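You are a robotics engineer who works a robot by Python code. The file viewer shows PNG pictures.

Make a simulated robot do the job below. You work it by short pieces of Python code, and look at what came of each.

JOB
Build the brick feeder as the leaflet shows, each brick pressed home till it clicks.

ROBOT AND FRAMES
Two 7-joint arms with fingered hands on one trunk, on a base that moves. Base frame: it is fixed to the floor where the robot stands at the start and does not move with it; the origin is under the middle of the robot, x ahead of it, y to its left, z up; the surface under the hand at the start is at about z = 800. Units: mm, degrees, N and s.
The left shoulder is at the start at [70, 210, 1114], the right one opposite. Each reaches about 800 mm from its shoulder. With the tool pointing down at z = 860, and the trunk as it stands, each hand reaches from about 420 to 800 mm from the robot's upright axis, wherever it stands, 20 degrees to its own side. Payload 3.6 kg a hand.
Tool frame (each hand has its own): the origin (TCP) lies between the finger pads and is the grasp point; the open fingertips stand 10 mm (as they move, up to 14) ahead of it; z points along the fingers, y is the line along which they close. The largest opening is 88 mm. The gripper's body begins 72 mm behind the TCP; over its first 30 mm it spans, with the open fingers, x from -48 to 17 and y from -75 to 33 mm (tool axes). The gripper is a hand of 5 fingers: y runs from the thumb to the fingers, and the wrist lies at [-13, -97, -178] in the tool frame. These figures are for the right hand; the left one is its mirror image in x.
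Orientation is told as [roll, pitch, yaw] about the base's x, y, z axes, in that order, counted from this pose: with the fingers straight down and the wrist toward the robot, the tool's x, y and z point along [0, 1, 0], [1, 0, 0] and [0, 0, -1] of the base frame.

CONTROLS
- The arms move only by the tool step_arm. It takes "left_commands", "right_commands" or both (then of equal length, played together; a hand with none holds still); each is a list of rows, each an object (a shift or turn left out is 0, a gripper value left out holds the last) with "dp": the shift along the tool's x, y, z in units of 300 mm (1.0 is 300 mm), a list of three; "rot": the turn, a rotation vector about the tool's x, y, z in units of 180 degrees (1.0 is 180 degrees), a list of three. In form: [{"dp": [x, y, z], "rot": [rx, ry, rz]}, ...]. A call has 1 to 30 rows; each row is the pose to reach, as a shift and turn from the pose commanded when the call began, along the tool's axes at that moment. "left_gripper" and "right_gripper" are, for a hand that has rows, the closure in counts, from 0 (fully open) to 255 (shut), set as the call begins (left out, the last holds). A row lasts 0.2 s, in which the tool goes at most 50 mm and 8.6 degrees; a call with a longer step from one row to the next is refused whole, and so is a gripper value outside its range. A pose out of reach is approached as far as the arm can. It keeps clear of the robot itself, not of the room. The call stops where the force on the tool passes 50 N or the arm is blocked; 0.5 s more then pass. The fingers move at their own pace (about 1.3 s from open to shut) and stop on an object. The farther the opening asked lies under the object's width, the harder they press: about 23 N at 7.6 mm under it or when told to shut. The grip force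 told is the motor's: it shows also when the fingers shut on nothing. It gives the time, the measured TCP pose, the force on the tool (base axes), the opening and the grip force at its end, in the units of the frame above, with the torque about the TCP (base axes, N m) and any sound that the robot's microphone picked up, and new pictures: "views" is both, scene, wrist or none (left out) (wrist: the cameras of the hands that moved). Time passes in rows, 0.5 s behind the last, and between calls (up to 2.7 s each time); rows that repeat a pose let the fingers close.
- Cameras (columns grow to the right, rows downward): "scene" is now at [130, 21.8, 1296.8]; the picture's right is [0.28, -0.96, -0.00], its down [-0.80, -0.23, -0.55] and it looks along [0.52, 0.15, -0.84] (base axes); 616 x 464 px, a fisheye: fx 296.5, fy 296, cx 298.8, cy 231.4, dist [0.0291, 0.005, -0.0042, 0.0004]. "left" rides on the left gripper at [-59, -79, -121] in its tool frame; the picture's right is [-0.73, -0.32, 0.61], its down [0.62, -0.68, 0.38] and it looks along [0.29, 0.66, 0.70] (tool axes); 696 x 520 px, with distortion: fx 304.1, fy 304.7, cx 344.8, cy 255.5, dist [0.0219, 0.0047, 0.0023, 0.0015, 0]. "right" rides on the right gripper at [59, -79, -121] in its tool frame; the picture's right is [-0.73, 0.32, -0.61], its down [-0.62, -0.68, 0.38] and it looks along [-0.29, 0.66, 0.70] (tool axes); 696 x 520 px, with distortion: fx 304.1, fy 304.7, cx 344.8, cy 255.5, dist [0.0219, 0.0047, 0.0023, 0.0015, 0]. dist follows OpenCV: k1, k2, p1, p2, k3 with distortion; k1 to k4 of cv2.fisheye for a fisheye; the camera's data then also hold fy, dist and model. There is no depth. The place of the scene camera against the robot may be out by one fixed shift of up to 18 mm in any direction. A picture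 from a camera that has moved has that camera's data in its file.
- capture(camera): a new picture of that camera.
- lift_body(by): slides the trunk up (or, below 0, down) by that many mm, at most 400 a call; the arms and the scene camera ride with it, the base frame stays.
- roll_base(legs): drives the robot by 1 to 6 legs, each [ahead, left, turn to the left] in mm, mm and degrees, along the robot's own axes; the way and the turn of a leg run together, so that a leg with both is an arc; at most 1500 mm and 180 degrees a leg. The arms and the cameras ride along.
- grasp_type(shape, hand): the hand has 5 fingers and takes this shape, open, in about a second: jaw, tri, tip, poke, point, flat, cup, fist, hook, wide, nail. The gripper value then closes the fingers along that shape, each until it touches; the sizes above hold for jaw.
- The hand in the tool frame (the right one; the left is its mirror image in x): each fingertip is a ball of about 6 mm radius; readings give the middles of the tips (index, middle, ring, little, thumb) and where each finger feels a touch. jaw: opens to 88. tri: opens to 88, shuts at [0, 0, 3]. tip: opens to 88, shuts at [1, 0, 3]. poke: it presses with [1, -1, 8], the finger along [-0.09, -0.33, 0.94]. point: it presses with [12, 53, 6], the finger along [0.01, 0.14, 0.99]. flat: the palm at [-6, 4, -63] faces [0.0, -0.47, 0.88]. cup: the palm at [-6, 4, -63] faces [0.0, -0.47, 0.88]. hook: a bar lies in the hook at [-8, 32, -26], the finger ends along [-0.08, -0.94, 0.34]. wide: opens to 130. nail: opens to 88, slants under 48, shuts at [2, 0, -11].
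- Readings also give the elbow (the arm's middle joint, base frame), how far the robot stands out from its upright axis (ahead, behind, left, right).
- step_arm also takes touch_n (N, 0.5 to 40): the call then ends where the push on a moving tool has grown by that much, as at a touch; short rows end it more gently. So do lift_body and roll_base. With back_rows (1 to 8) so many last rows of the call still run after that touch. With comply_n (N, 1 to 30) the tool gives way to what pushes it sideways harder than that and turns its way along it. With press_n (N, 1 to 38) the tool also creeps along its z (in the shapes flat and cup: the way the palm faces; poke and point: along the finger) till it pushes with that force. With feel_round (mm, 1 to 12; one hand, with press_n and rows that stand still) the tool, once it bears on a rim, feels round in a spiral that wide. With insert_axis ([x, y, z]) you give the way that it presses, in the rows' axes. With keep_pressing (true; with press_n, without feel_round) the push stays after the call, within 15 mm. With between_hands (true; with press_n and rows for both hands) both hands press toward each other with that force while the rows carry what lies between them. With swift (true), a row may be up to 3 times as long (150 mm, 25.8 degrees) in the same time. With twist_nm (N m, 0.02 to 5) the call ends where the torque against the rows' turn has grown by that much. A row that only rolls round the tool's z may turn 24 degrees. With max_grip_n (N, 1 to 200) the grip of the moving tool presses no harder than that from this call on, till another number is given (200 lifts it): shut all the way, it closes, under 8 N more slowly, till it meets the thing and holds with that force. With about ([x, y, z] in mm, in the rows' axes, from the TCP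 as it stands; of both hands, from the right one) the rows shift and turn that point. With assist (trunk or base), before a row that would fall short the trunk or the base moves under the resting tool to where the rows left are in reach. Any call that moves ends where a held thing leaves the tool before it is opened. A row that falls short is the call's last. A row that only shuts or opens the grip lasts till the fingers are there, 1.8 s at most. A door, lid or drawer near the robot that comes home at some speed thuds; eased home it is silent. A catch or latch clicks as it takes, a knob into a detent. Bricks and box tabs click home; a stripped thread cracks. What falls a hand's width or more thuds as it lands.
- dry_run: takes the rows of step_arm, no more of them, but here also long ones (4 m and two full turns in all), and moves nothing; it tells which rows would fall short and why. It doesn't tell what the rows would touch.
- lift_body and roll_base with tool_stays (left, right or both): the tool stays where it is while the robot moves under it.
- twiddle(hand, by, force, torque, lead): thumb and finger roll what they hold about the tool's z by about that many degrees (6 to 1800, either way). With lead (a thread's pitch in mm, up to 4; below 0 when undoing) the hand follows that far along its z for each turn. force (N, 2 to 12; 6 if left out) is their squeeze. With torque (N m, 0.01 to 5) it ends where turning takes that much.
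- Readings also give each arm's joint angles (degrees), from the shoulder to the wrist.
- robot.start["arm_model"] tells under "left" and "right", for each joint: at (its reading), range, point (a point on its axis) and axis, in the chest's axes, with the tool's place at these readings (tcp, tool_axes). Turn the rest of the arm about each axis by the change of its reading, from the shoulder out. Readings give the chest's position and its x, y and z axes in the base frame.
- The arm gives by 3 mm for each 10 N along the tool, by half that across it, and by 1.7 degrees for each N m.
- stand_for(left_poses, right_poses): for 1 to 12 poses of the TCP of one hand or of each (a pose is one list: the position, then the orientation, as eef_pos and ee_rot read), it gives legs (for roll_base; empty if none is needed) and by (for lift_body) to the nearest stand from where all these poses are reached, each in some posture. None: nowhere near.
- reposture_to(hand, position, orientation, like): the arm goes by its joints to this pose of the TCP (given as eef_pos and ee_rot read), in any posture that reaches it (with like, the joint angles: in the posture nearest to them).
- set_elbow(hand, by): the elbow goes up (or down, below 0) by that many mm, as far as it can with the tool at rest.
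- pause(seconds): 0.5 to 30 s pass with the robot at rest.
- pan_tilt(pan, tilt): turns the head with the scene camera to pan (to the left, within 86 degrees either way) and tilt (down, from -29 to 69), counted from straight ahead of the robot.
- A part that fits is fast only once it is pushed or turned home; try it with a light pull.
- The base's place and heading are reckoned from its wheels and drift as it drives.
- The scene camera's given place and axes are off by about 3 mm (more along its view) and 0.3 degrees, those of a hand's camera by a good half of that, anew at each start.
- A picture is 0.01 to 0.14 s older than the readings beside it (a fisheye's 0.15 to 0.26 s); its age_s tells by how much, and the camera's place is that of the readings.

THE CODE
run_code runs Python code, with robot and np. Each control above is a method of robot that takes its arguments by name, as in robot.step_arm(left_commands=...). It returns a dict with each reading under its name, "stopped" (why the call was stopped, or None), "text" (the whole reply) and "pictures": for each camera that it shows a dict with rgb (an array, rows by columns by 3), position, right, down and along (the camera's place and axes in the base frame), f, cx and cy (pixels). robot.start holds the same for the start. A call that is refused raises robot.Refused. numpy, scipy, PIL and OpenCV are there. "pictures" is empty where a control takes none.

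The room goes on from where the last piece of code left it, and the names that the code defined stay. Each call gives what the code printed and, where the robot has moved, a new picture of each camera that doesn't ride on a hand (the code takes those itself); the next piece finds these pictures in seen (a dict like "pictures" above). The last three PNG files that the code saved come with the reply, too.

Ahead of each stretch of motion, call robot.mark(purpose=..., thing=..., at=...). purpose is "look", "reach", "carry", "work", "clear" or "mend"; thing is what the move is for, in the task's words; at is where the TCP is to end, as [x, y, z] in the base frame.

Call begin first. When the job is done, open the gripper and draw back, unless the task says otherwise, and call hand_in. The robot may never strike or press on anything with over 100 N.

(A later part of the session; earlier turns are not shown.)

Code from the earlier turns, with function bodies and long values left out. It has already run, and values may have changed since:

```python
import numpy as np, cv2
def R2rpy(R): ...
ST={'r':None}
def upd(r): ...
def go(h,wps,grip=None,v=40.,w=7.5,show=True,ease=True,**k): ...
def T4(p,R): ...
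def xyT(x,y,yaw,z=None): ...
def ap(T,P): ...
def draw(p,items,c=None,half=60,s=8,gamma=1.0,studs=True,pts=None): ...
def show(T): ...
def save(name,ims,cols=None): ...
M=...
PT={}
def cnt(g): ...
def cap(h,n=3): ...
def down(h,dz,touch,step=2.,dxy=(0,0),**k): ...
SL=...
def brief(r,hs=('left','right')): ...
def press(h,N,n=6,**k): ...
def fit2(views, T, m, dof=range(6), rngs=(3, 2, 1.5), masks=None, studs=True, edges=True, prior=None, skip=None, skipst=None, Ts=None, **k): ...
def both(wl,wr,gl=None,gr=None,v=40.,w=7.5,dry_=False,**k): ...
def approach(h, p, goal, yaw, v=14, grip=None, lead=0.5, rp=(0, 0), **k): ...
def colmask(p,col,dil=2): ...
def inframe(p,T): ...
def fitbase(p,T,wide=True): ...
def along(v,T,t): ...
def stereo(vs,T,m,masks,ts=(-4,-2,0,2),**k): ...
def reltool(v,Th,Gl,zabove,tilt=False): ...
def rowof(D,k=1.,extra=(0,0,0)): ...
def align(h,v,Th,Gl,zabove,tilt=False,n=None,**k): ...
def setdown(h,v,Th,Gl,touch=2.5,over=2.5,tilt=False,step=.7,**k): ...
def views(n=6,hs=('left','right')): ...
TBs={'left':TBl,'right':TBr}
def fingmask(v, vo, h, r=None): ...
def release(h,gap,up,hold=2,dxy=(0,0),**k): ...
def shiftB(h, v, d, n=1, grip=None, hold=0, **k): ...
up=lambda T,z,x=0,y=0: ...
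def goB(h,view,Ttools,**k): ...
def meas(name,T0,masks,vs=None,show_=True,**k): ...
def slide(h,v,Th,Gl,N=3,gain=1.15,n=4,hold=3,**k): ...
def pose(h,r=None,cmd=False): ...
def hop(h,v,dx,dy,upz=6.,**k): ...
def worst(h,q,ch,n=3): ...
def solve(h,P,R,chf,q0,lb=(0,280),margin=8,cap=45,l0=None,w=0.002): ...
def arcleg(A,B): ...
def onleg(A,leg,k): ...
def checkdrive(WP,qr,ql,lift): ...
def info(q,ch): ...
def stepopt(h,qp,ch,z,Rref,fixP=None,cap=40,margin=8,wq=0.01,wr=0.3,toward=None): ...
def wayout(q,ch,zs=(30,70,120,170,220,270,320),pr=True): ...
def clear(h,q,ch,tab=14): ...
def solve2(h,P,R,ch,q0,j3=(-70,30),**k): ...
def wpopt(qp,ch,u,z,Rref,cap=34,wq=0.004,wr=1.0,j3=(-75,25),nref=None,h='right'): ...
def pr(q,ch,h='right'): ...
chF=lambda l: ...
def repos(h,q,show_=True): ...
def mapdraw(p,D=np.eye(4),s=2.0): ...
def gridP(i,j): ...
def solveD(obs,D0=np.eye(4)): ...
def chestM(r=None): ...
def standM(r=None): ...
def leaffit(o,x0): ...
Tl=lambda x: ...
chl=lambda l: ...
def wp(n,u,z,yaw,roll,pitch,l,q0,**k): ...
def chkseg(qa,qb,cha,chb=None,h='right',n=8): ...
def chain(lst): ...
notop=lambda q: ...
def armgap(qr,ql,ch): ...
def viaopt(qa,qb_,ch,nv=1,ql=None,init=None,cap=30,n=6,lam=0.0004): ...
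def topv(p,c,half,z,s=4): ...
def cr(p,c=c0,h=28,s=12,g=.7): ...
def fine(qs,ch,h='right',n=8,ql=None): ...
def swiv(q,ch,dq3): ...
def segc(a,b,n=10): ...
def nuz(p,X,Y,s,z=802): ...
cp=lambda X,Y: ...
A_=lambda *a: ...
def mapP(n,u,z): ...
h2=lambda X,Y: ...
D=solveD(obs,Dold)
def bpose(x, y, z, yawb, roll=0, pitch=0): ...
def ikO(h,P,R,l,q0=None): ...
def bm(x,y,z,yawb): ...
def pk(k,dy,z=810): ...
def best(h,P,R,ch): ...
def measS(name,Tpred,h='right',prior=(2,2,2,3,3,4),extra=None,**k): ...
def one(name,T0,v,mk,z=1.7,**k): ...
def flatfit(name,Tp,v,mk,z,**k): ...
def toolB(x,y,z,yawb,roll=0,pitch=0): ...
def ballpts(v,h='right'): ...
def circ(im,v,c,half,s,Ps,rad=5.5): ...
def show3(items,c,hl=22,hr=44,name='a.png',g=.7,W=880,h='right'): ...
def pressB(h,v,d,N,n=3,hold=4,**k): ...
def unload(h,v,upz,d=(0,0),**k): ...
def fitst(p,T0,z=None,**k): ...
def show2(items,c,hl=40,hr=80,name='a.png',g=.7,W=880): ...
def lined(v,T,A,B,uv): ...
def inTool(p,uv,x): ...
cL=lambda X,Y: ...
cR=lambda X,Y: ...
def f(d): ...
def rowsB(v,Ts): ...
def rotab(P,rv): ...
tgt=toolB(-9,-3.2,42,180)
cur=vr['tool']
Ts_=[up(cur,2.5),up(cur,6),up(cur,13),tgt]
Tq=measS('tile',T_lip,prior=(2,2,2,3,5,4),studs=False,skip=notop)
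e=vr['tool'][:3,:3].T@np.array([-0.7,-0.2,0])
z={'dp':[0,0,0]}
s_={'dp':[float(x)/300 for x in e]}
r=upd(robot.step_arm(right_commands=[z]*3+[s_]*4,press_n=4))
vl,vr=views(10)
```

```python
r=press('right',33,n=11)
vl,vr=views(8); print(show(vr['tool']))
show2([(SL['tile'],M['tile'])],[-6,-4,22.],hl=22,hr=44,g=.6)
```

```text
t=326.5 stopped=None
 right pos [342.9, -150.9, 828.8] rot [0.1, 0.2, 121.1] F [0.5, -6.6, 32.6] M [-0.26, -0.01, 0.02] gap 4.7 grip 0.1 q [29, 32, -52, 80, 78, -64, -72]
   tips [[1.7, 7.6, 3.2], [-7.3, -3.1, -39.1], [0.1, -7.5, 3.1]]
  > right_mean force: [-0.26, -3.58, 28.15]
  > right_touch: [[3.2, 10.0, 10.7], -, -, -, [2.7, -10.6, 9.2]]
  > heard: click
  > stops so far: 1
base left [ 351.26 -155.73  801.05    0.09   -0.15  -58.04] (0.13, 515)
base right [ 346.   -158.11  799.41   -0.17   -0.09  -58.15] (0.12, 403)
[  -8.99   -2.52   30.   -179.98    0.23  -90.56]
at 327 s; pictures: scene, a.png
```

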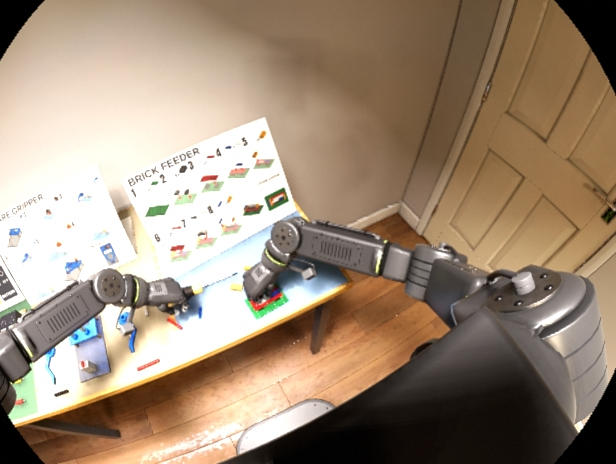

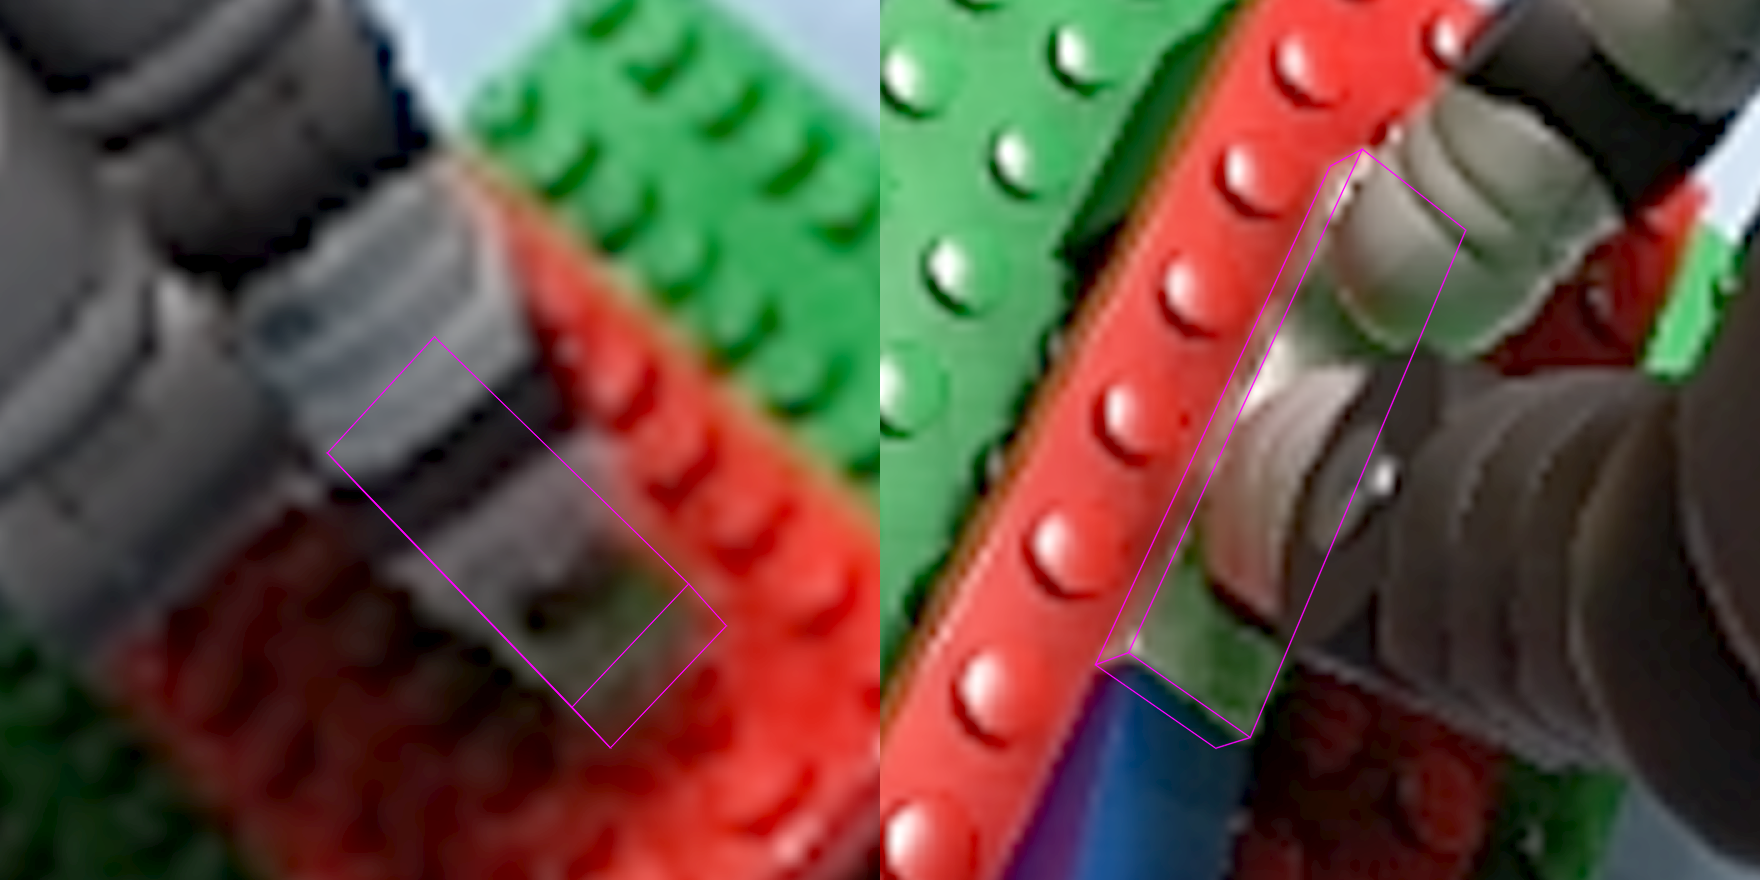

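```python
To=D@PT['orange']; print(show(To))
robot.mark(purpose='reach',thing='orange 2x4 brick',at=[float(To[0,3]),float(To[1,3]),811.])
r=unload('right',vr,18)
vl,vr=views(6); Tq=measS('tile',SL['tile'],prior=(2,2,2,3,5,4),studs=False,skip=notop)
pa=cap('right',6); To[2,3]=799.2
To,e=fit2([pa],To,M['orange'],dof=(0,1,5),rngs=(6,4,3,2),masks=[colmask(pa,'orange')]); print(show(To),e)
save('a.png',[draw(pa,[(To,M['orange'])],half=80,s=6)])
```

```text
[383.02 -75.39 796.97   0.     0.    79.68]
t=327.8 stopped=None
 right pos [343.1, -151.5, 848.8] rot [0.2, 0.1, 121.2] F [0.3, 0.0, -0.2] M [-0.02, 0.02, 0.02] gap 3.0 grip 0.1 q [29, 34, -52, 85, 78, -65, -68]
   tips [[1.6, 9.0, 3.9], [-7.3, -3.1, -39.1], [0.5, -8.5, 2.7]]
  > stops so far: 1
base left [ 349.03 -153.1   800.42    0.05   -0.11  -58.15] (0.13, 522)
base right [ 344.32 -154.45  798.61   -0.16   -0.11  -58.25] (0.13, 423)
tile err [-0.01  0.12 -0.11  0.95 -0.17  0.13] (0.12, 107)  pred [0. 0. 0. 0. 0. 0.]
Traceback (most recent call last):
  File "code197", line 6, in <module>
    To,e=fit2([pa],To,M['orange'],dof=(0,1,5),rngs=(6,4,3,2),masks=[colmask(pa,'orange')]); print(show(To),e)
         ~~~~^^^^^^^^^^^^^^^^^^^^^^^^^^^^^^^^^^^^^^^^^^^^^^^^^^^^^^^^^^^^^^^^^^^^^^^^^^^^^
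ValueError: need at least one array to concatenate
at 328 s; pictures: scene
```

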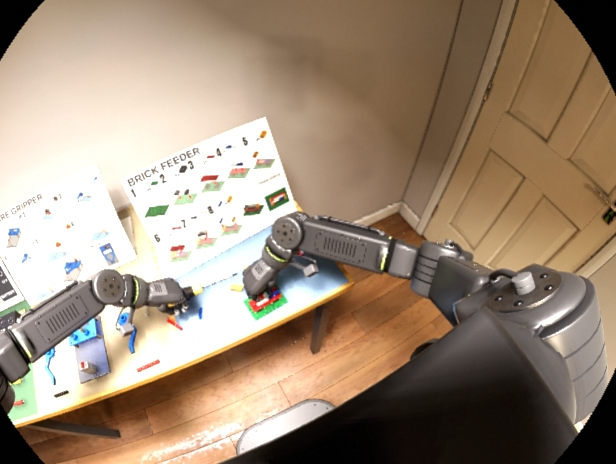

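```python
pb=cap('left',6); To=D@PT['orange']; To[2,3]=800.3
To,e=fit2([pb],To,M['orange'],dof=(0,1,5),rngs=(6,4,3,2),masks=[colmask(pb,'orange')]); print(show(To),e)
yawO=show(To)[5]; p0,Ra=pose('right'); Pg=np.array([To[0,3],To[1,3],828.])
r=go('right',[((p0+Pg)/2+[0,0,10],[0,0,(121+yawO)/2]),(Pg,[0,0,yawO])],v=18,grip=cnt(44),max_grip_n=7)
def pickfit(h,name,T0,z,mask=None,**k):
    p=cap(h,8); T0=T0.copy(); T0[2,3]=z; mk=fingmask(p,p,h)
    if mask: mk=mk|colmask(p,mask)
    T,e=fit2([p],T0,M[name],dof=(0,1,5),rngs=(8,5,3,2,1.5),masks=[mk],**k); print(name,show(T),e,'tool in part',show(np.linalg.inv(T)@p['tool']))
    save('a.png',[draw(p,[(T,M[name])],half=70,s=7,gamma=.7)]); return p,T
pa,To=pickfit('right','orange',To,798.8)
```

```text
[388.27 -76.69 800.3    0.     0.    79.74] (0.13, 121)
t=330.0 stopped=None
 right pos [387.3, -75.6, 826.6] rot [0.1, 0.4, 80.2] F [-0.7, -0.8, 0.5] M [-0.02, -0.01, -0.01] gap 43.3 grip 0.0 q [27, 22, -48, 78, 48, -49, -23]
   tips [[-0.5, 27.2, 2.4], [-7.3, -3.1, -39.1], [-0.2, -28.8, 2.7]]
  > stops so far: 1
orange [386.38 -76.18 798.8    0.     0.    79.62] (0.13, 110) tool in part [   1.65    1.08   28.78 -179.76   -0.07   90.6 ]
at 330 s; pictures: scene, a.png
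```

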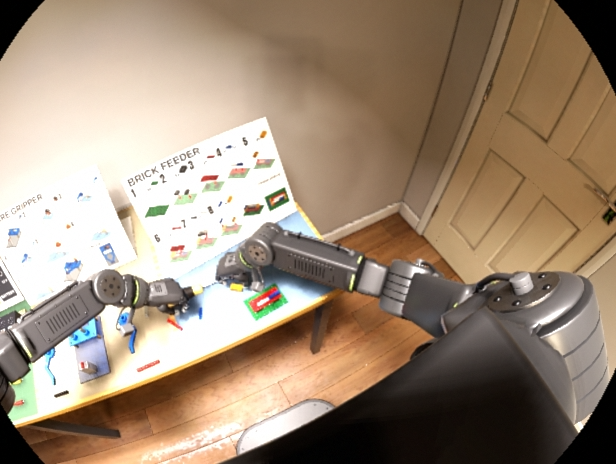

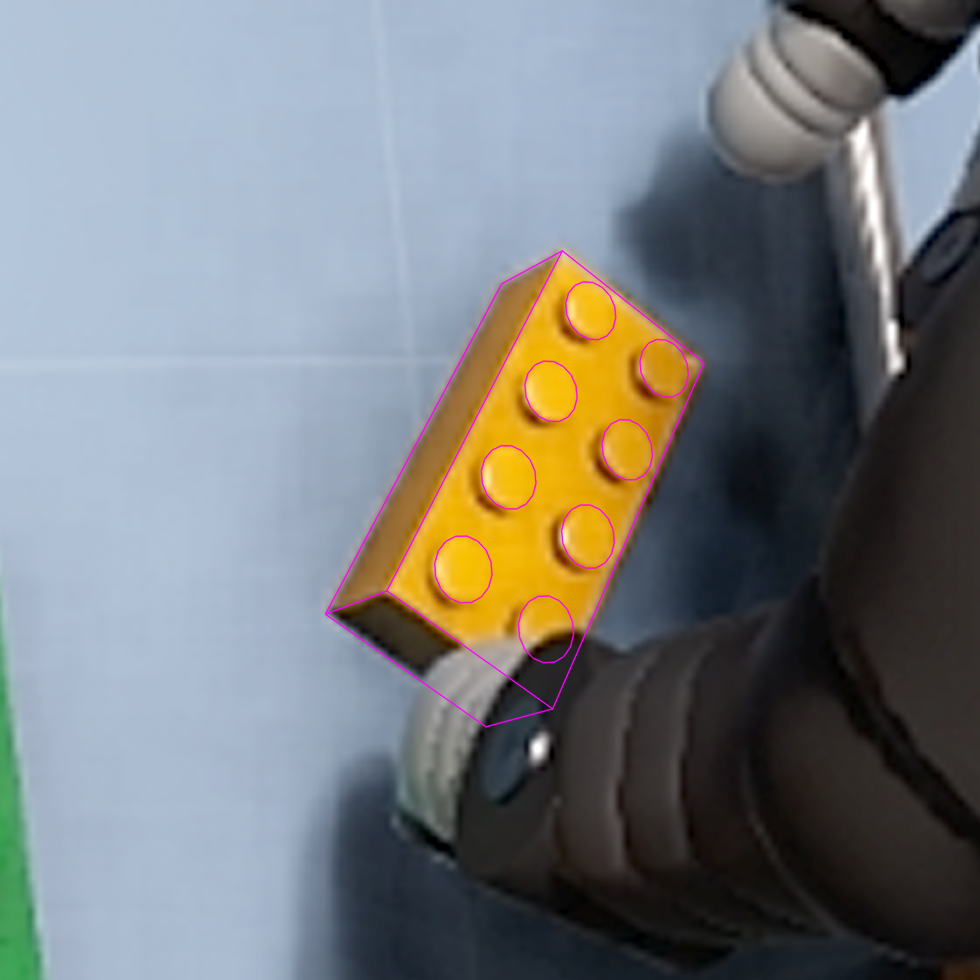

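```python
r=approach('right',pa,ap(To,[0.7,-0.4,12.0]),show(To)[5],v=7,lead=.6,show=False)
r=upd(robot.step_arm(right_commands=[{'dp':[0,0,0]}],right_gripper=255,max_grip_n=7)); brief(r,('right',))
pa,To=pickfit('right','orange',To,798.8)
ThO=np.linalg.inv(pa['tool'])@To
```

```text
t=333.0 stopped=None
 right pos [387.0, -75.8, 809.7] rot [-0.1, -0.1, 79.1] F [-0.4, -0.6, 1.9] M [-0.02, 0.0, 0.02] gap 26.2 grip 7.0 q [26, 21, -48, 75, 48, -46, -25]
   tips [[-0.1, 19.2, 3.5], [-6.7, -3.5, -45.2], [-0.5, -21.1, 3.1]]
  > right_mean force: [-0.11, -0.22, 0.78]
  > right_touch: [[0.0, 15.4, 4.0], -, -, -, [-0.2, -17.6, 3.2]]
  > stops so far: 1
orange [386.   -75.35 798.8    0.     0.    78.86] (0.09, 94) tool in part [ -0.11   0.13  11.61 179.86   0.31  90.37]
at 333 s; pictures: scene, a.png
```

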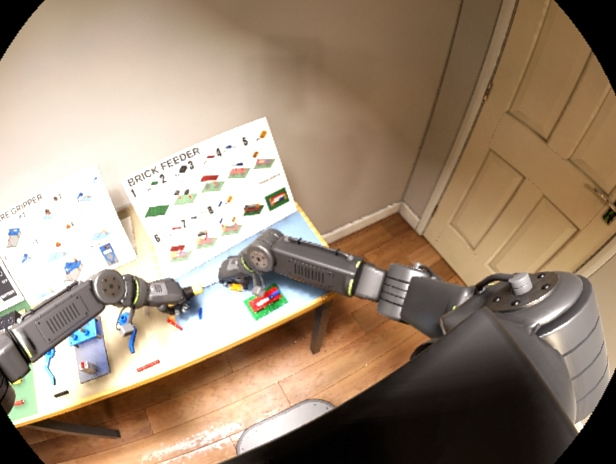

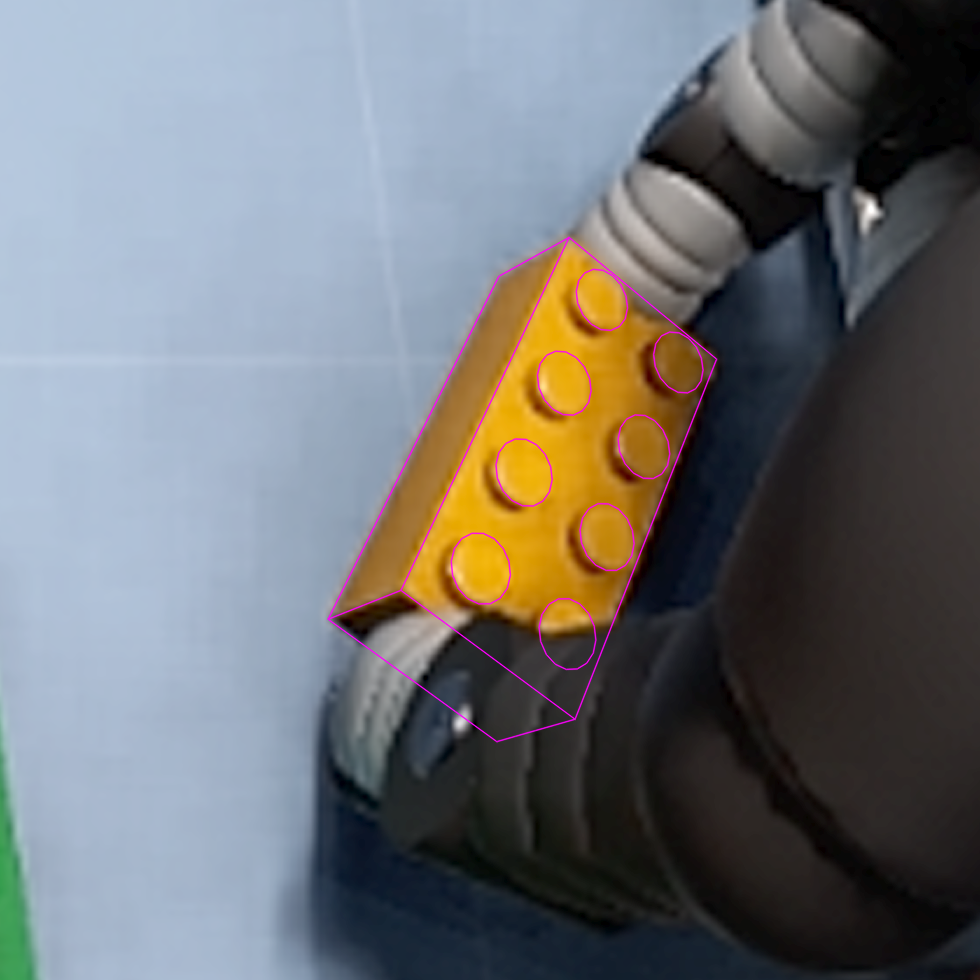

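```python
def carry(h,p,Tht,G,zab,arc=14,dxy=(0,0),v=22,Tb=None,rp=None,**k):
    Tb=TBs[h] if Tb is None else Tb
    Tg=Tb@up(G,zab,*dxy)@np.linalg.inv(Tht); p0,Ra=pose(h); off=p0-p['tool'][:3,3]; Pg=Tg[:3,3]+off
    E=R2rpy(Tg[:3,:3]); y0=R2rpy(Ra)[2]; dy=(E[2]-y0+180)%360-180; rp=E[:2] if rp is None else rp; top=max(Pg[2],p0[2])+arc
    mid=lambda k_,z:(np.r_[(p0+(Pg-p0)*k_)[:2],z],[rp[0]*k_,rp[1]*k_,y0+dy*k_])
    return go(h,[mid(0.03,p0[2]+9),mid(.25,top-3),mid(.8,top),mid(1,Pg[2]+5),mid(1,Pg[2])],v=v,**k)
robot.mark(purpose='carry',thing='orange 2x4 brick',at=[float(x) for x in ap(TBs['right'],[-32,0,29])])
TBs['right']=xyT(348.5,-152.5,-58.2,798.8)
r=carry('right',pa,ThO,SL['orange'],7,dxy=(-1,0),rp=(0,0))
vl,vr=views(8); Th=measS('orange',vr['tool']@ThO)
show2([(Th,M['orange'])],[-32,0,28.],hl=30,hr=55,g=.7)
```

```text
t=335.3 stopped=None
 right pos [333.8, -125.6, 834.0] rot [0.2, 0.1, 32.5] F [1.3, 0.5, 0.1] M [0.0, 0.01, 0.03] gap 25.6 grip 7.1 q [1, 15, -34, 103, -6, -63, 33]
   tips [[-0.1, 19.2, 3.5], [-7.6, -1.6, -49.8], [-0.5, -21.1, 3.1]]
  > right_touch: [[-0.1, 15.7, 2.8], -, -, -, [0.3, -15.4, 3.4]]
  > stops so far: 1
base left [ 348.87 -152.94  800.68   -0.02   -0.08  -58.22] (0.14, 368)
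base right [ 348.34 -150.86  798.95    0.02    0.05  -58.35] (0.11, 310)
orange err [ 0.85 -1.75  7.58 -0.64  0.79  1.29] (0.16, 243)  pred [ 0.79 -1.46  7.7   0.25  0.25  0.5 ]
at 335 s; pictures: scene, a.png
```

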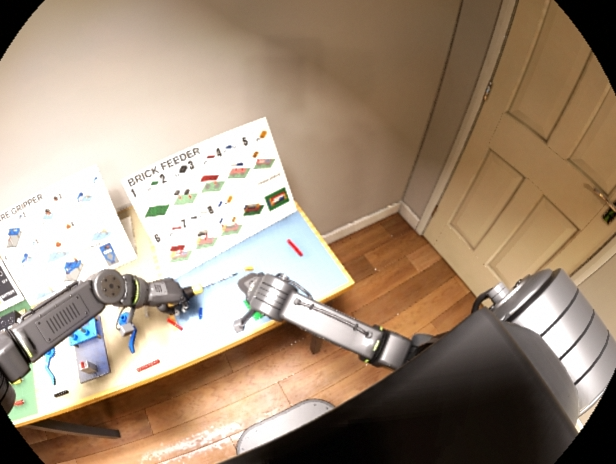

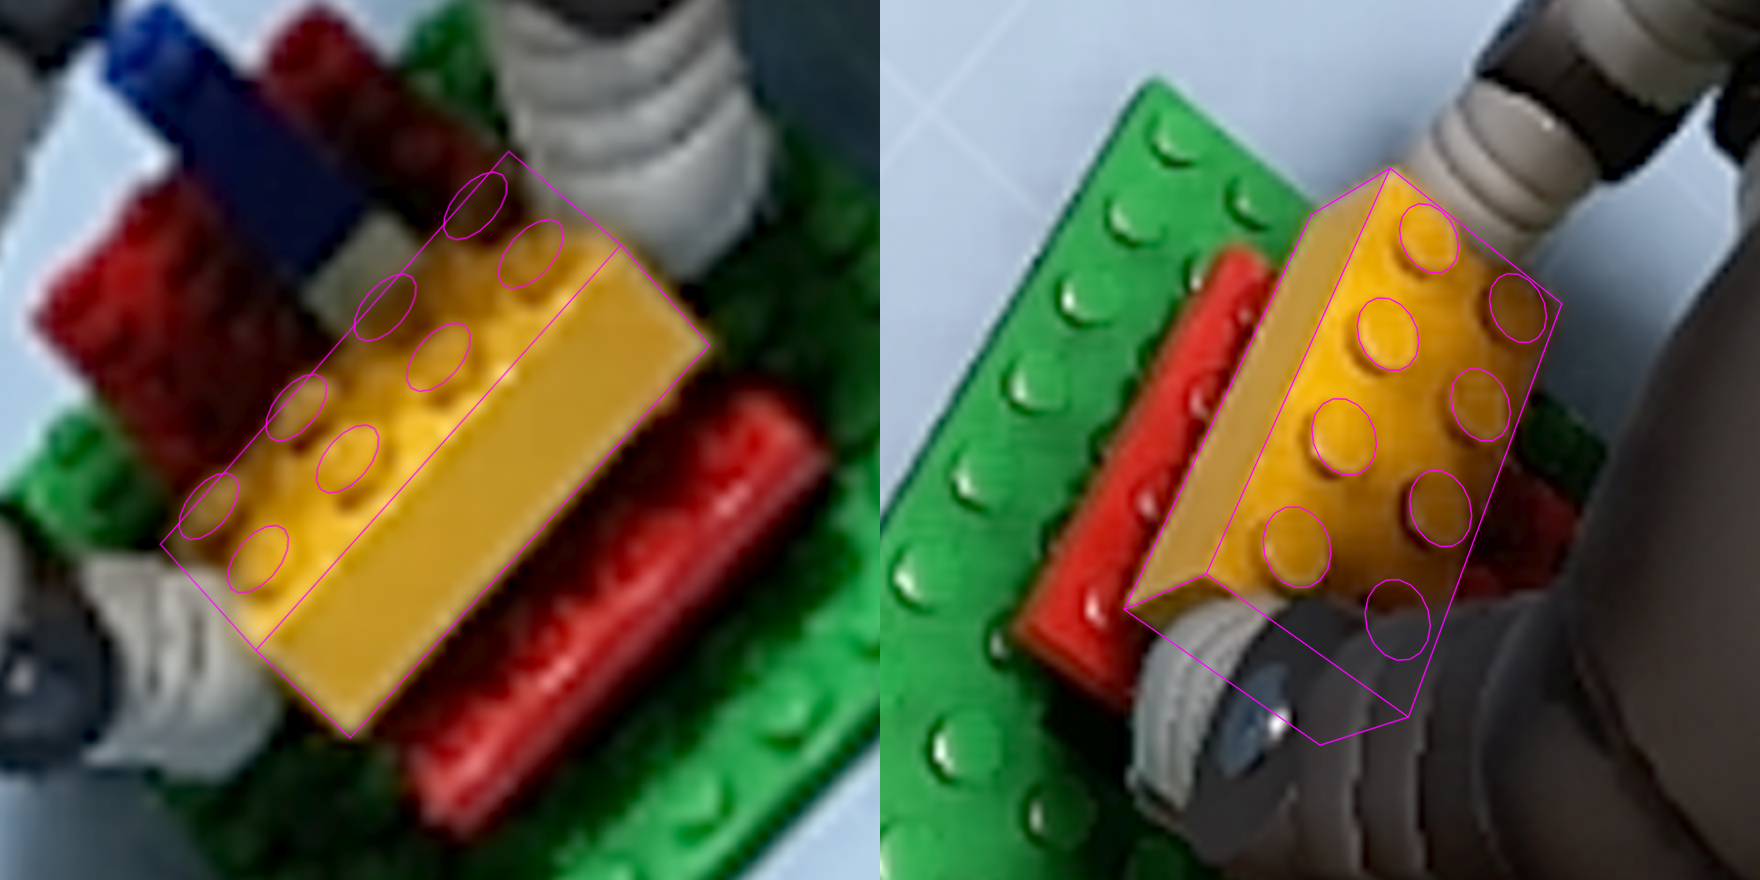

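```python
def errB(name,T): 
    o=show(T)-show(SL[name]); o[5]=(o[5]+90)%180-90; return o
def measS(name,Tpred,h='right',prior=(2,2,2,3,3,4),extra=None,vs=None,**k):
    vo=vr if h=='right' else vl; vs=vs or [vl,vr]
    mks=[fingmask(v,vo,h) for v in vs]
    if extra: mks=[m|x for m,x in zip(mks,extra)]
    k.setdefault('inner',True)
    T,e=fit2(vs,Tpred,M[name],rngs=(3,2,1.5),masks=mks,prior=(Tpred,prior),**k)
    print(name,'err(i,j,z,r,p,yaw)',errB(name,T),e,' pred',errB(name,Tpred)); return T
ThO=np.linalg.inv(vr['tool'])@Th
r=align('right',vr,Th,up(SL['orange'],0,x=-0.2),4.2)
vl,vr=views(8); Th=measS('orange',vr['tool']@ThO)
```

```text
move [ 1.97 -0.8   3.37  0.    0.    1.3 ]
t=335.9 stopped=None
 right pos [332.8, -124.5, 830.2] rot [0.2, 0.2, 31.5] F [0.1, -0.8, -0.3] M [0.0, 0.01, 0.0] gap 25.6 grip 7.1 q [1, 14, -34, 102, -7, -63, 34]
   tips [[-0.1, 19.2, 3.5], [-7.6, -1.6, -49.8], [-0.5, -21.1, 3.1]]
  > right_touch: [[-0.5, 15.9, 3.4], -, -, -, [-0.1, -15.9, 2.8]]
  > stops so far: 1
base left [ 348.83 -152.97  800.69   -0.05   -0.09  -58.34] (0.15, 364)
base right [ 348.95 -151.86  798.8    -0.01    0.01  -58.39] (0.11, 320)
orange err(i,j,z,r,p,yaw) [ 0.49  0.03  4.4  -0.73  0.78  0.41] (0.14, 245)  pred [ 0.41 -0.09  4.57 -0.63  0.92  0.38]
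at 336 s; pictures: scene
```

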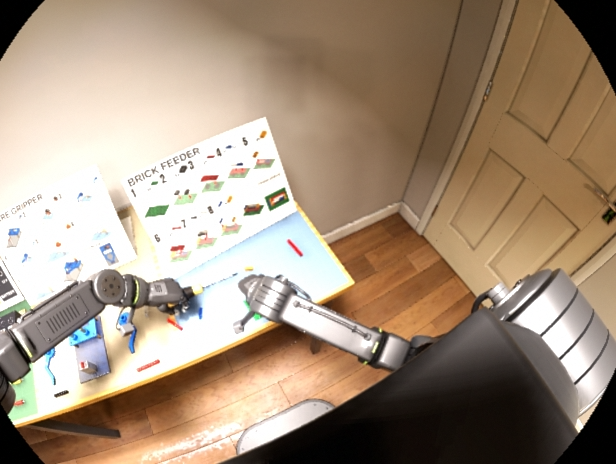

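```python
ThO=np.linalg.inv(vr['tool'])@Th
r=setdown('right',vr,Th,up(SL['orange'],0,x=-0.15),touch=2.5,over=0.5)
vl,vr=views(8); Th=measS('orange',vr['tool']@ThO)
show2([(Th,M['orange'])],[-32,0,24.],hl=30,hr=55,g=.7)
```

```text
move [ 0.64 -0.03 -0.    0.    0.    0.42] down 4.4
t=338.3 stopped=stopped in row 10 (right hand): the force on the tool changed by as much as was asked; the commanded pose now lies on the row's line, as far along as the tool got
 right pos [331.0, -123.7, 828.3] rot [0.1, 0.3, 31.0] F [-0.2, -0.4, 1.7] M [-0.01, 0.01, 0.01] gap 25.3 grip 6.9 q [1, 14, -34, 102, -8, -63, 35]
   tips [[-0.1, 19.2, 3.5], [-7.6, -1.6, -49.8], [-0.5, -21.1, 3.1]]
  > right_touch: [[-0.1, 16.4, 3.2], -, -, -, [0.6, -15.4, 2.8]]
  > stops so far: 1
base left [ 348.93 -152.98  800.61   -0.02   -0.05  -58.19] (0.16, 353)
base right [ 347.79 -151.84  797.75   -0.01   -0.02  -58.33] (0.11, 322)
orange err(i,j,z,r,p,yaw) [-1.48 -0.19  1.6  -0.03  0.5  -0.16] (0.16, 249)  pred [-1.2  -0.06  1.18 -0.79  0.82 -0.16]
at 338 s; pictures: scene, a.png
```

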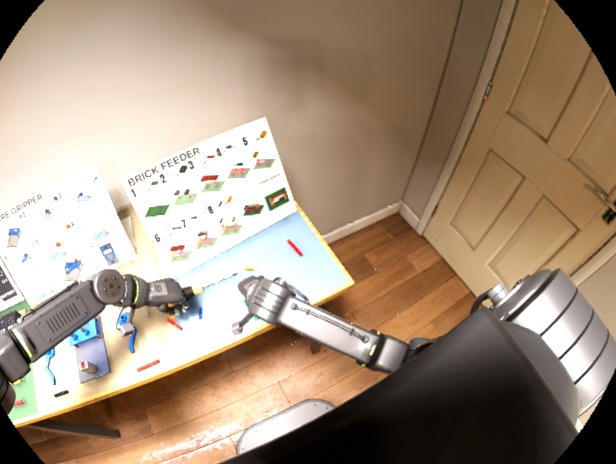

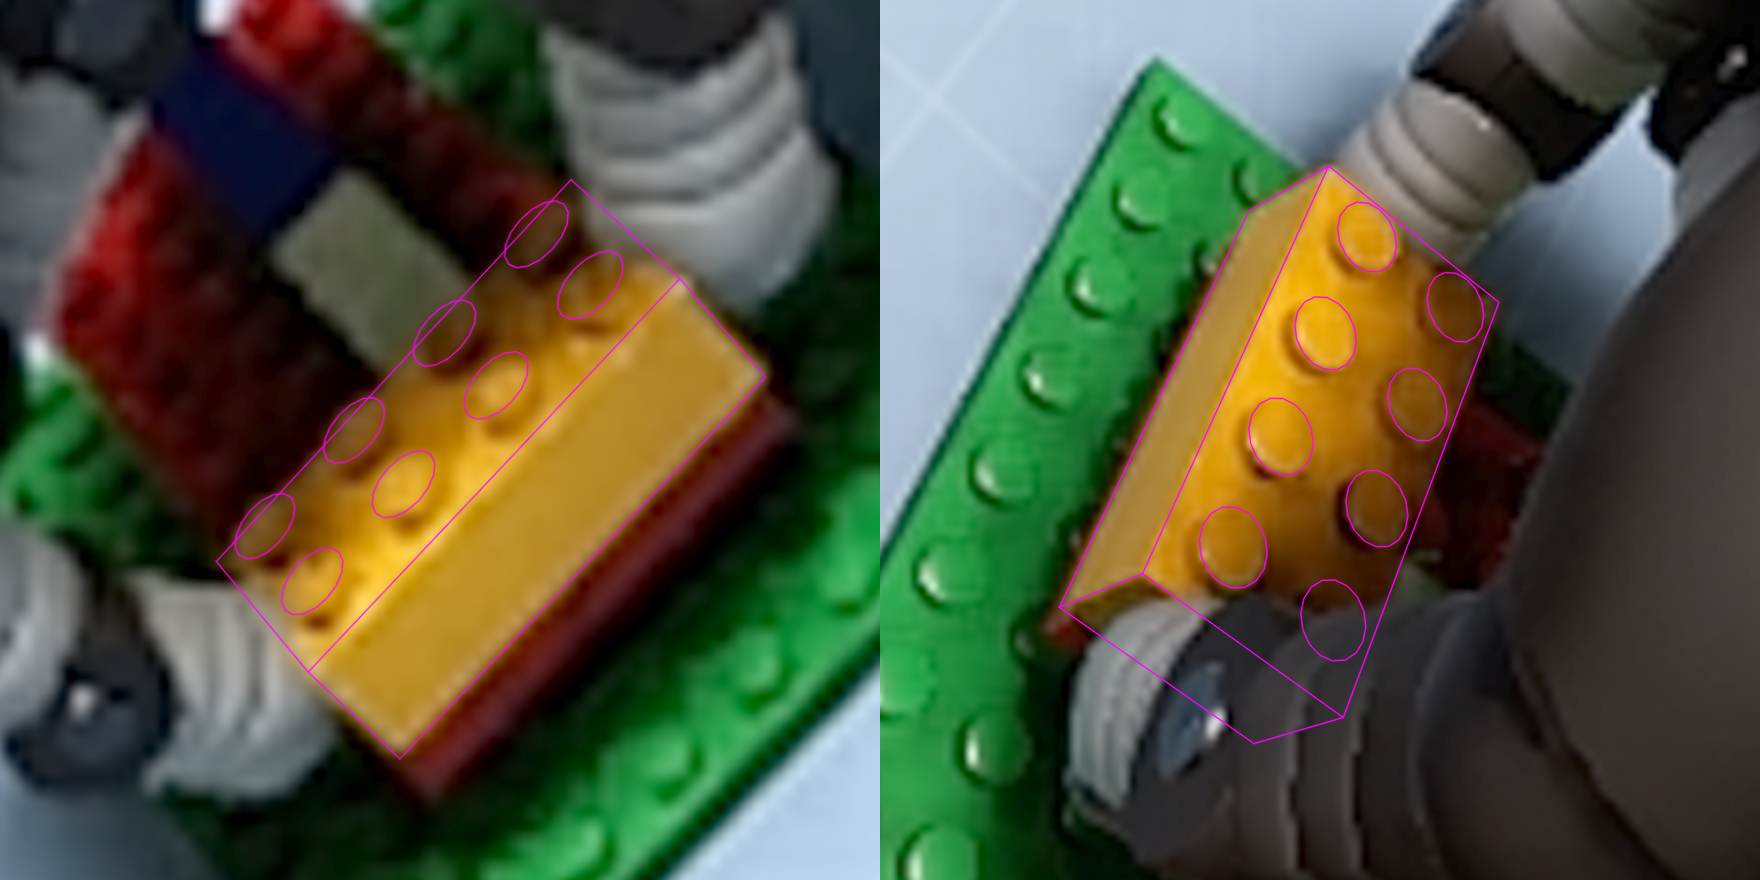

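```python
ThO=np.linalg.inv(vr['tool'])@Th
r=slide('right',vr,Th,up(SL['orange'],0,x=0.1,y=0.1),N=2.5,gain=1.1)
vl,vr=views(8); Th=measS('orange',vr['tool']@ThO)
```

```text
slide [-1.58  0.31  0.   -0.   -0.   -0.16]
t=339.9 stopped=None
 right pos [332.9, -126.0, 828.1] rot [0.1, 0.3, 31.0] F [-0.5, 0.1, 2.6] M [0.02, -0.02, 0.0] gap 25.3 grip 6.8 q [1, 14, -34, 102, -8, -63, 34]
   tips [[-0.1, 19.2, 3.5], [-7.6, -1.6, -49.8], [-0.5, -21.1, 3.1]]
  > right_mean force: [-0.7, 0.64, 2.51]
  > right_touch: [[0.0, 16.0, 2.3], -, -, -, [0.5, -15.6, 3.7]]
  > stops so far: 1
base left [ 349.48 -154.41  800.83    0.01   -0.03  -58.43] (0.15, 341)
base right [ 350.22 -154.73  798.66    0.01   -0.    -58.32] (0.11, 317)
orange err(i,j,z,r,p,yaw) [-1.33 -0.11  1.51 -0.13  0.11 -0.04] (0.18, 243)  pred [-1.27 -0.18  1.17 -0.04  0.44 -0.14]
at 340 s; pictures: scene
```

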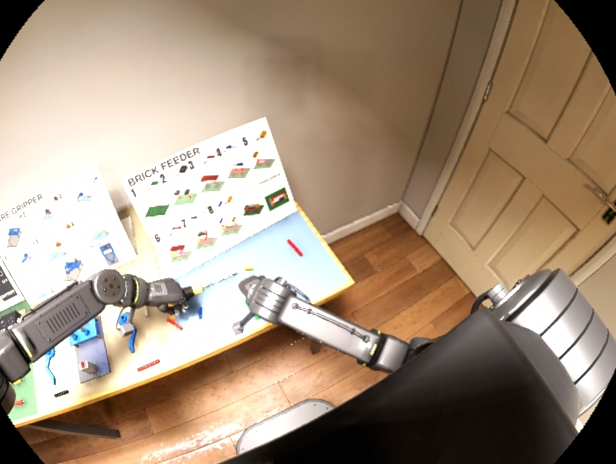

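```python
def hop2(h,v,name,Th,bias=(0.1,0.1),lift=1.0,touch=2.0,hold=3):
    e=errB(name,Th); F=ST['r'][h+'_wrist_force'][2]; off=.44*F if F>1.5 else 0
    C=T4([bias[0]-e[0],bias[1]-e[1],0],np.eye(3))@rotab(Th[:3,3],[0,0,-e[5]]); T0=v['tool']; T1=C@T0
    Ts_=[up(T0,off+lift),up(T0,off+lift)]+[up(T1,off+lift)]*(1+hold)
    r=upd(robot.step_arm(**{h+'_commands':rowsB(v,Ts_)}))
    return down(h,lift+2.5,touch,step=0.6)
ThO=np.linalg.inv(vr['tool'])@Th
r=hop2('right',vr,'orange',Th,bias=(0.05,0.1))
vl,vr=views(8); Th=measS('orange',vr['tool']@ThO)
```

```text
t=342.8 stopped=stopped in row 5 (right hand): the force on the tool changed by as much as was asked; the commanded pose now lies on the row's line, as far along as the tool got
 right pos [332.7, -126.7, 828.7] rot [0.1, 0.3, 31.0] F [-0.5, -1.2, 1.2] M [0.02, -0.01, -0.02] gap 25.3 grip 6.6 q [1, 14, -34, 102, -7, -63, 34]
   tips [[-0.1, 19.2, 3.5], [-7.6, -1.6, -49.8], [-0.5, -21.1, 3.1]]
  > right_touch: [[-0.2, 16.2, 3.3], -, -, -, [-0.7, -15.9, 2.5]]
  > stops so far: 1
base left [ 349.88 -154.77  800.66   -0.04   -0.    -58.69] (0.16, 350)
base right [ 350.44 -152.31  798.72    0.01    0.1   -58.61] (0.11, 316)
orange err(i,j,z,r,p,yaw) [ 0.26  0.15  1.29 -0.99  0.44  0.35] (0.17, 246)  pred [-0.19  0.05  1.86 -0.05  0.16  0.3 ]
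at 343 s; pictures: scene
```

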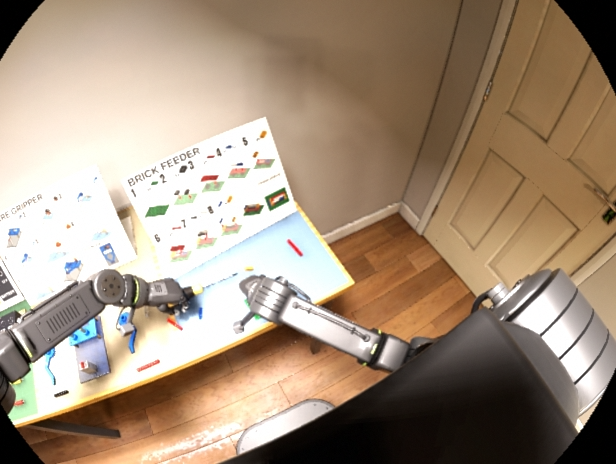

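```python
robot.mark(purpose='work',thing='press the orange 2x4 home',at=[float(x) for x in ap(TBs['right'],[-32,0,37])])
r=release('right',38,13,hold=2)
vl,vr=views(8); Th=measS('orange',Th); print(show(vr['tool']))
e=errB('orange',Th)
if abs(e[0])<.5 and abs(e[1])<.5 and e[2]<1.6:
    t=vr['tool'][:3,3]; d=np.array([-32+0.7-t[0],0.6-t[1],41.5-t[2]])
    r=shiftB('right',vr,d,n=1,hold=4,grip=cnt(4))
    r=press('right',34,n=13)
    vl,vr=views(8); Th=measS('orange',Th); print(show(vr['tool']))
show2([(SL['orange'],M['orange'])],[-32,0,24.],hl=30,hr=55,g=.7)
```

```text
t=344.9 stopped=None
 right pos [332.0, -127.9, 839.6] rot [0.1, 0.3, 31.0] F [-0.1, -0.1, -1.0] M [-0.02, 0.01, -0.01] gap 37.6 grip 0.2 q [1, 15, -34, 104, -7, -65, 34]
   tips [[-0.1, 25.3, 3.2], [-7.2, -3.5, -39.6], [-0.7, -26.2, 2.6]]
  > stops so far: 1
base left [ 349.96 -154.89  800.6    -0.05   -0.05  -58.52] (0.14, 413)
base right [ 351.12 -152.52  799.03    0.08    0.06  -58.57] (0.11, 309)
orange err(i,j,z,r,p,yaw) [ 0.25  0.15  1.32 -0.93  0.12  0.27] (0.13, 293)  pred [ 0.26  0.15  1.29 -0.99  0.44  0.35]
[ -32.67   -1.77   41.36 -179.75    0.13  179.63]
t=346.4 stopped=None
 right pos [334.9, -127.4, 840.2] rot [0.1, 0.3, 31.0] F [-0.6, 0.2, -0.1] M [-0.02, 0.0, -0.02] gap 5.6 grip 0.0 q [1, 15, -33, 104, -6, -65, 34]
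   tips [[1.5, 5.3, 0.9], [-7.2, -3.5, -39.6], [0.4, -6.9, 1.8]]
  > right_mean force: [-0.01, 0.05, 0.14]
  > stops so far: 1
t=349.5 stopped=None
 right pos [333.5, -127.5, 838.8] rot [0.4, -0.2, 31.1] F [-4.3, -3.3, 35.9] M [-0.12, 0.32, 0.02] gap 1.0 grip 0.1 q [1, 14, -33, 103, -6, -64, 34]
   tips [[1.2, 7.7, 4.1], [-7.2, -3.5, -39.6], [-0.5, -7.4, 3.3]]
  > right_mean force: [-3.14, -2.46, 28.41]
  > right_touch: [[3.0, 9.6, 9.6], -, -, -, [2.0, -11.4, 9.5]]
  > stops so far: 1
base left [ 352.05 -155.37  800.95    0.03   -0.14  -58.42] (0.14, 451)
base right [ 349.37 -152.62  798.22    0.03    0.03  -58.63] (0.11, 310)
orange err(i,j,z,r,p,yaw) [-0.44  0.25 -0.48 -1.1   0.43  0.04] (0.27, 232)  pred [ 0.25  0.15  1.32 -0.93  0.12  0.27]
[-33.19  -0.28  39.15 179.81  -0.3  179.77]
at 350 s; pictures: scene, a.png
```

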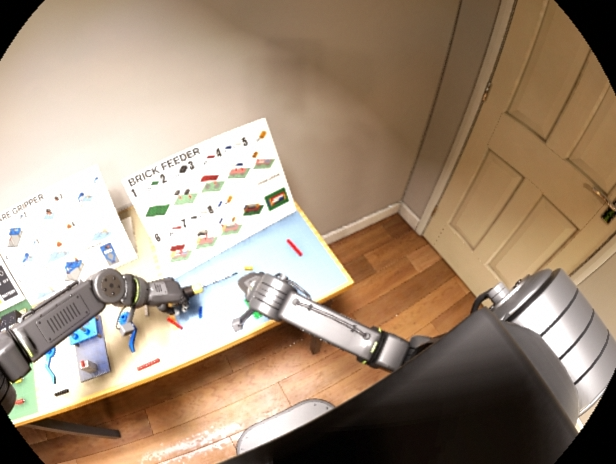

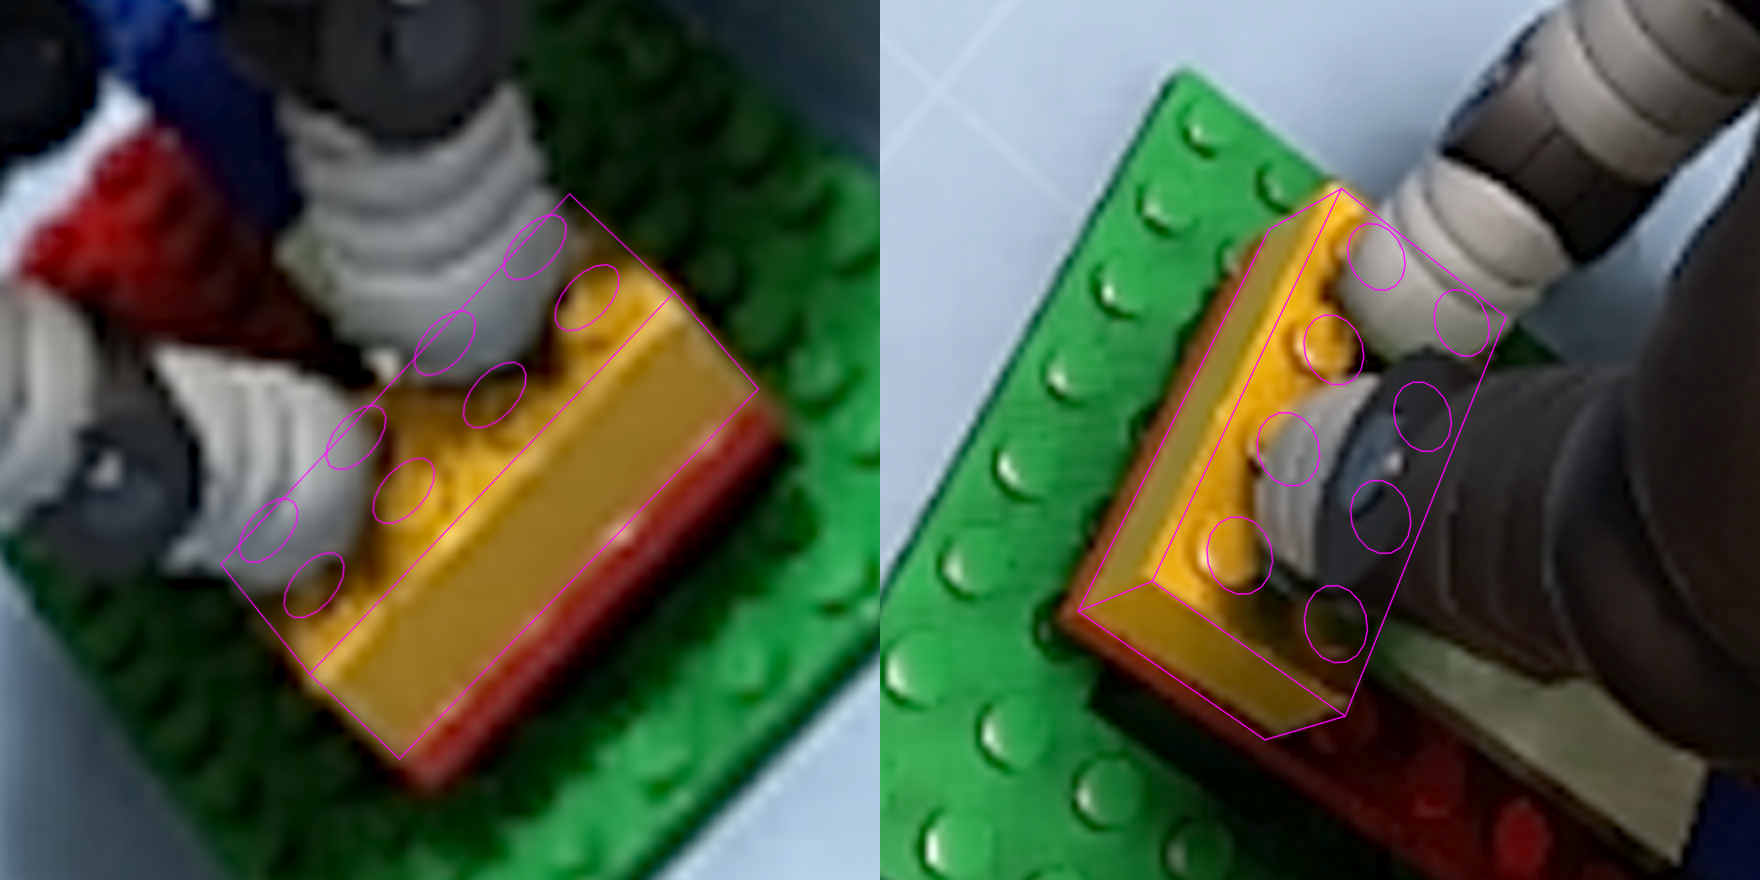

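```python
print(r['text'][-400:])
r=hop('right',vr,4.5,0.5,upz=4.)
vl,vr=views(10); Th=measS('orange',up(SL['orange'],1)); print(show(vr['tool']))
for v in (vl,vr):
    T,e=fit2([v],SL['plate'],M['plate'],dof=(0,1,5),rngs=(2,1.5),masks=[colmask(v,'red')]); print('plate',errB('plate',T),e)
Tq=measS('tile',SL['tile'],studs=False,skip=notop,vs=[vr])
show2([(SL['orange'],M['orange']),(SL['plate'],M['plate'])],[-32,0,24.],hl=30,hr=55,g=.7)
```

```text
bow: [111.4, -439.1, 1011.8]
right joints allow a turn about the tool's z of: [50.0, -220.0]
trunk travel left (down, up): [-849.0, 91.0]
robot x, y, heading: [-96.2, -243.1, 25.9]
stands out: [535.0, 267.0, 438.0, 338.0]
chest position: [-100.2, -242.0, 1313.6]
chest axes: [[0.9006, 0.4346, 0.0024], [-0.4346, 0.9006, -0.0008], [-0.0025, -0.0004, 1.0]]
head pan, tilt: [-28.1, 52.0]
stops so far: 1
t=350.8 stopped=None
 right pos [338.3, -128.6, 843.0] rot [0.1, 0.0, 31.0] F [0.4, -0.6, 0.7] M [0.02, -0.02, -0.03] gap 4.3 grip 0.1 q [1, 15, -33, 105, -6, -65, 33]
   tips [[1.2, 7.7, 4.1], [-7.2, -3.5, -39.6], [0.1, -9.8, 2.7]]
  > stops so far: 1
base left [ 355.12 -154.9   799.88    0.02   -0.11  -59.29] (0.14, 469)
base right [ 351.95 -152.14  797.77    0.04    0.05  -59.34] (0.11, 304)
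orange err(i,j,z,r,p,yaw) [-0.25  0.24  0.16 -2.8   0.02  0.42] (0.25, 274)  pred [0. 0. 1. 0. 0. 0.]
[ -27.92   -0.22   44.96 -179.88    0.02 -179.61]
plate [-0.25  0.85  0.    0.    0.    0.99] (0.33, 129)
plate [-0.09  0.16  0.    0.    0.   -0.04] (0.19, 119)
tile err(i,j,z,r,p,yaw) [-0.32 -0.33  0.11 -0.12 -1.37  0.88] (0.13, 18)  pred [0. 0. 0. 0. 0. 0.]
at 351 s; pictures: scene, a.png
```

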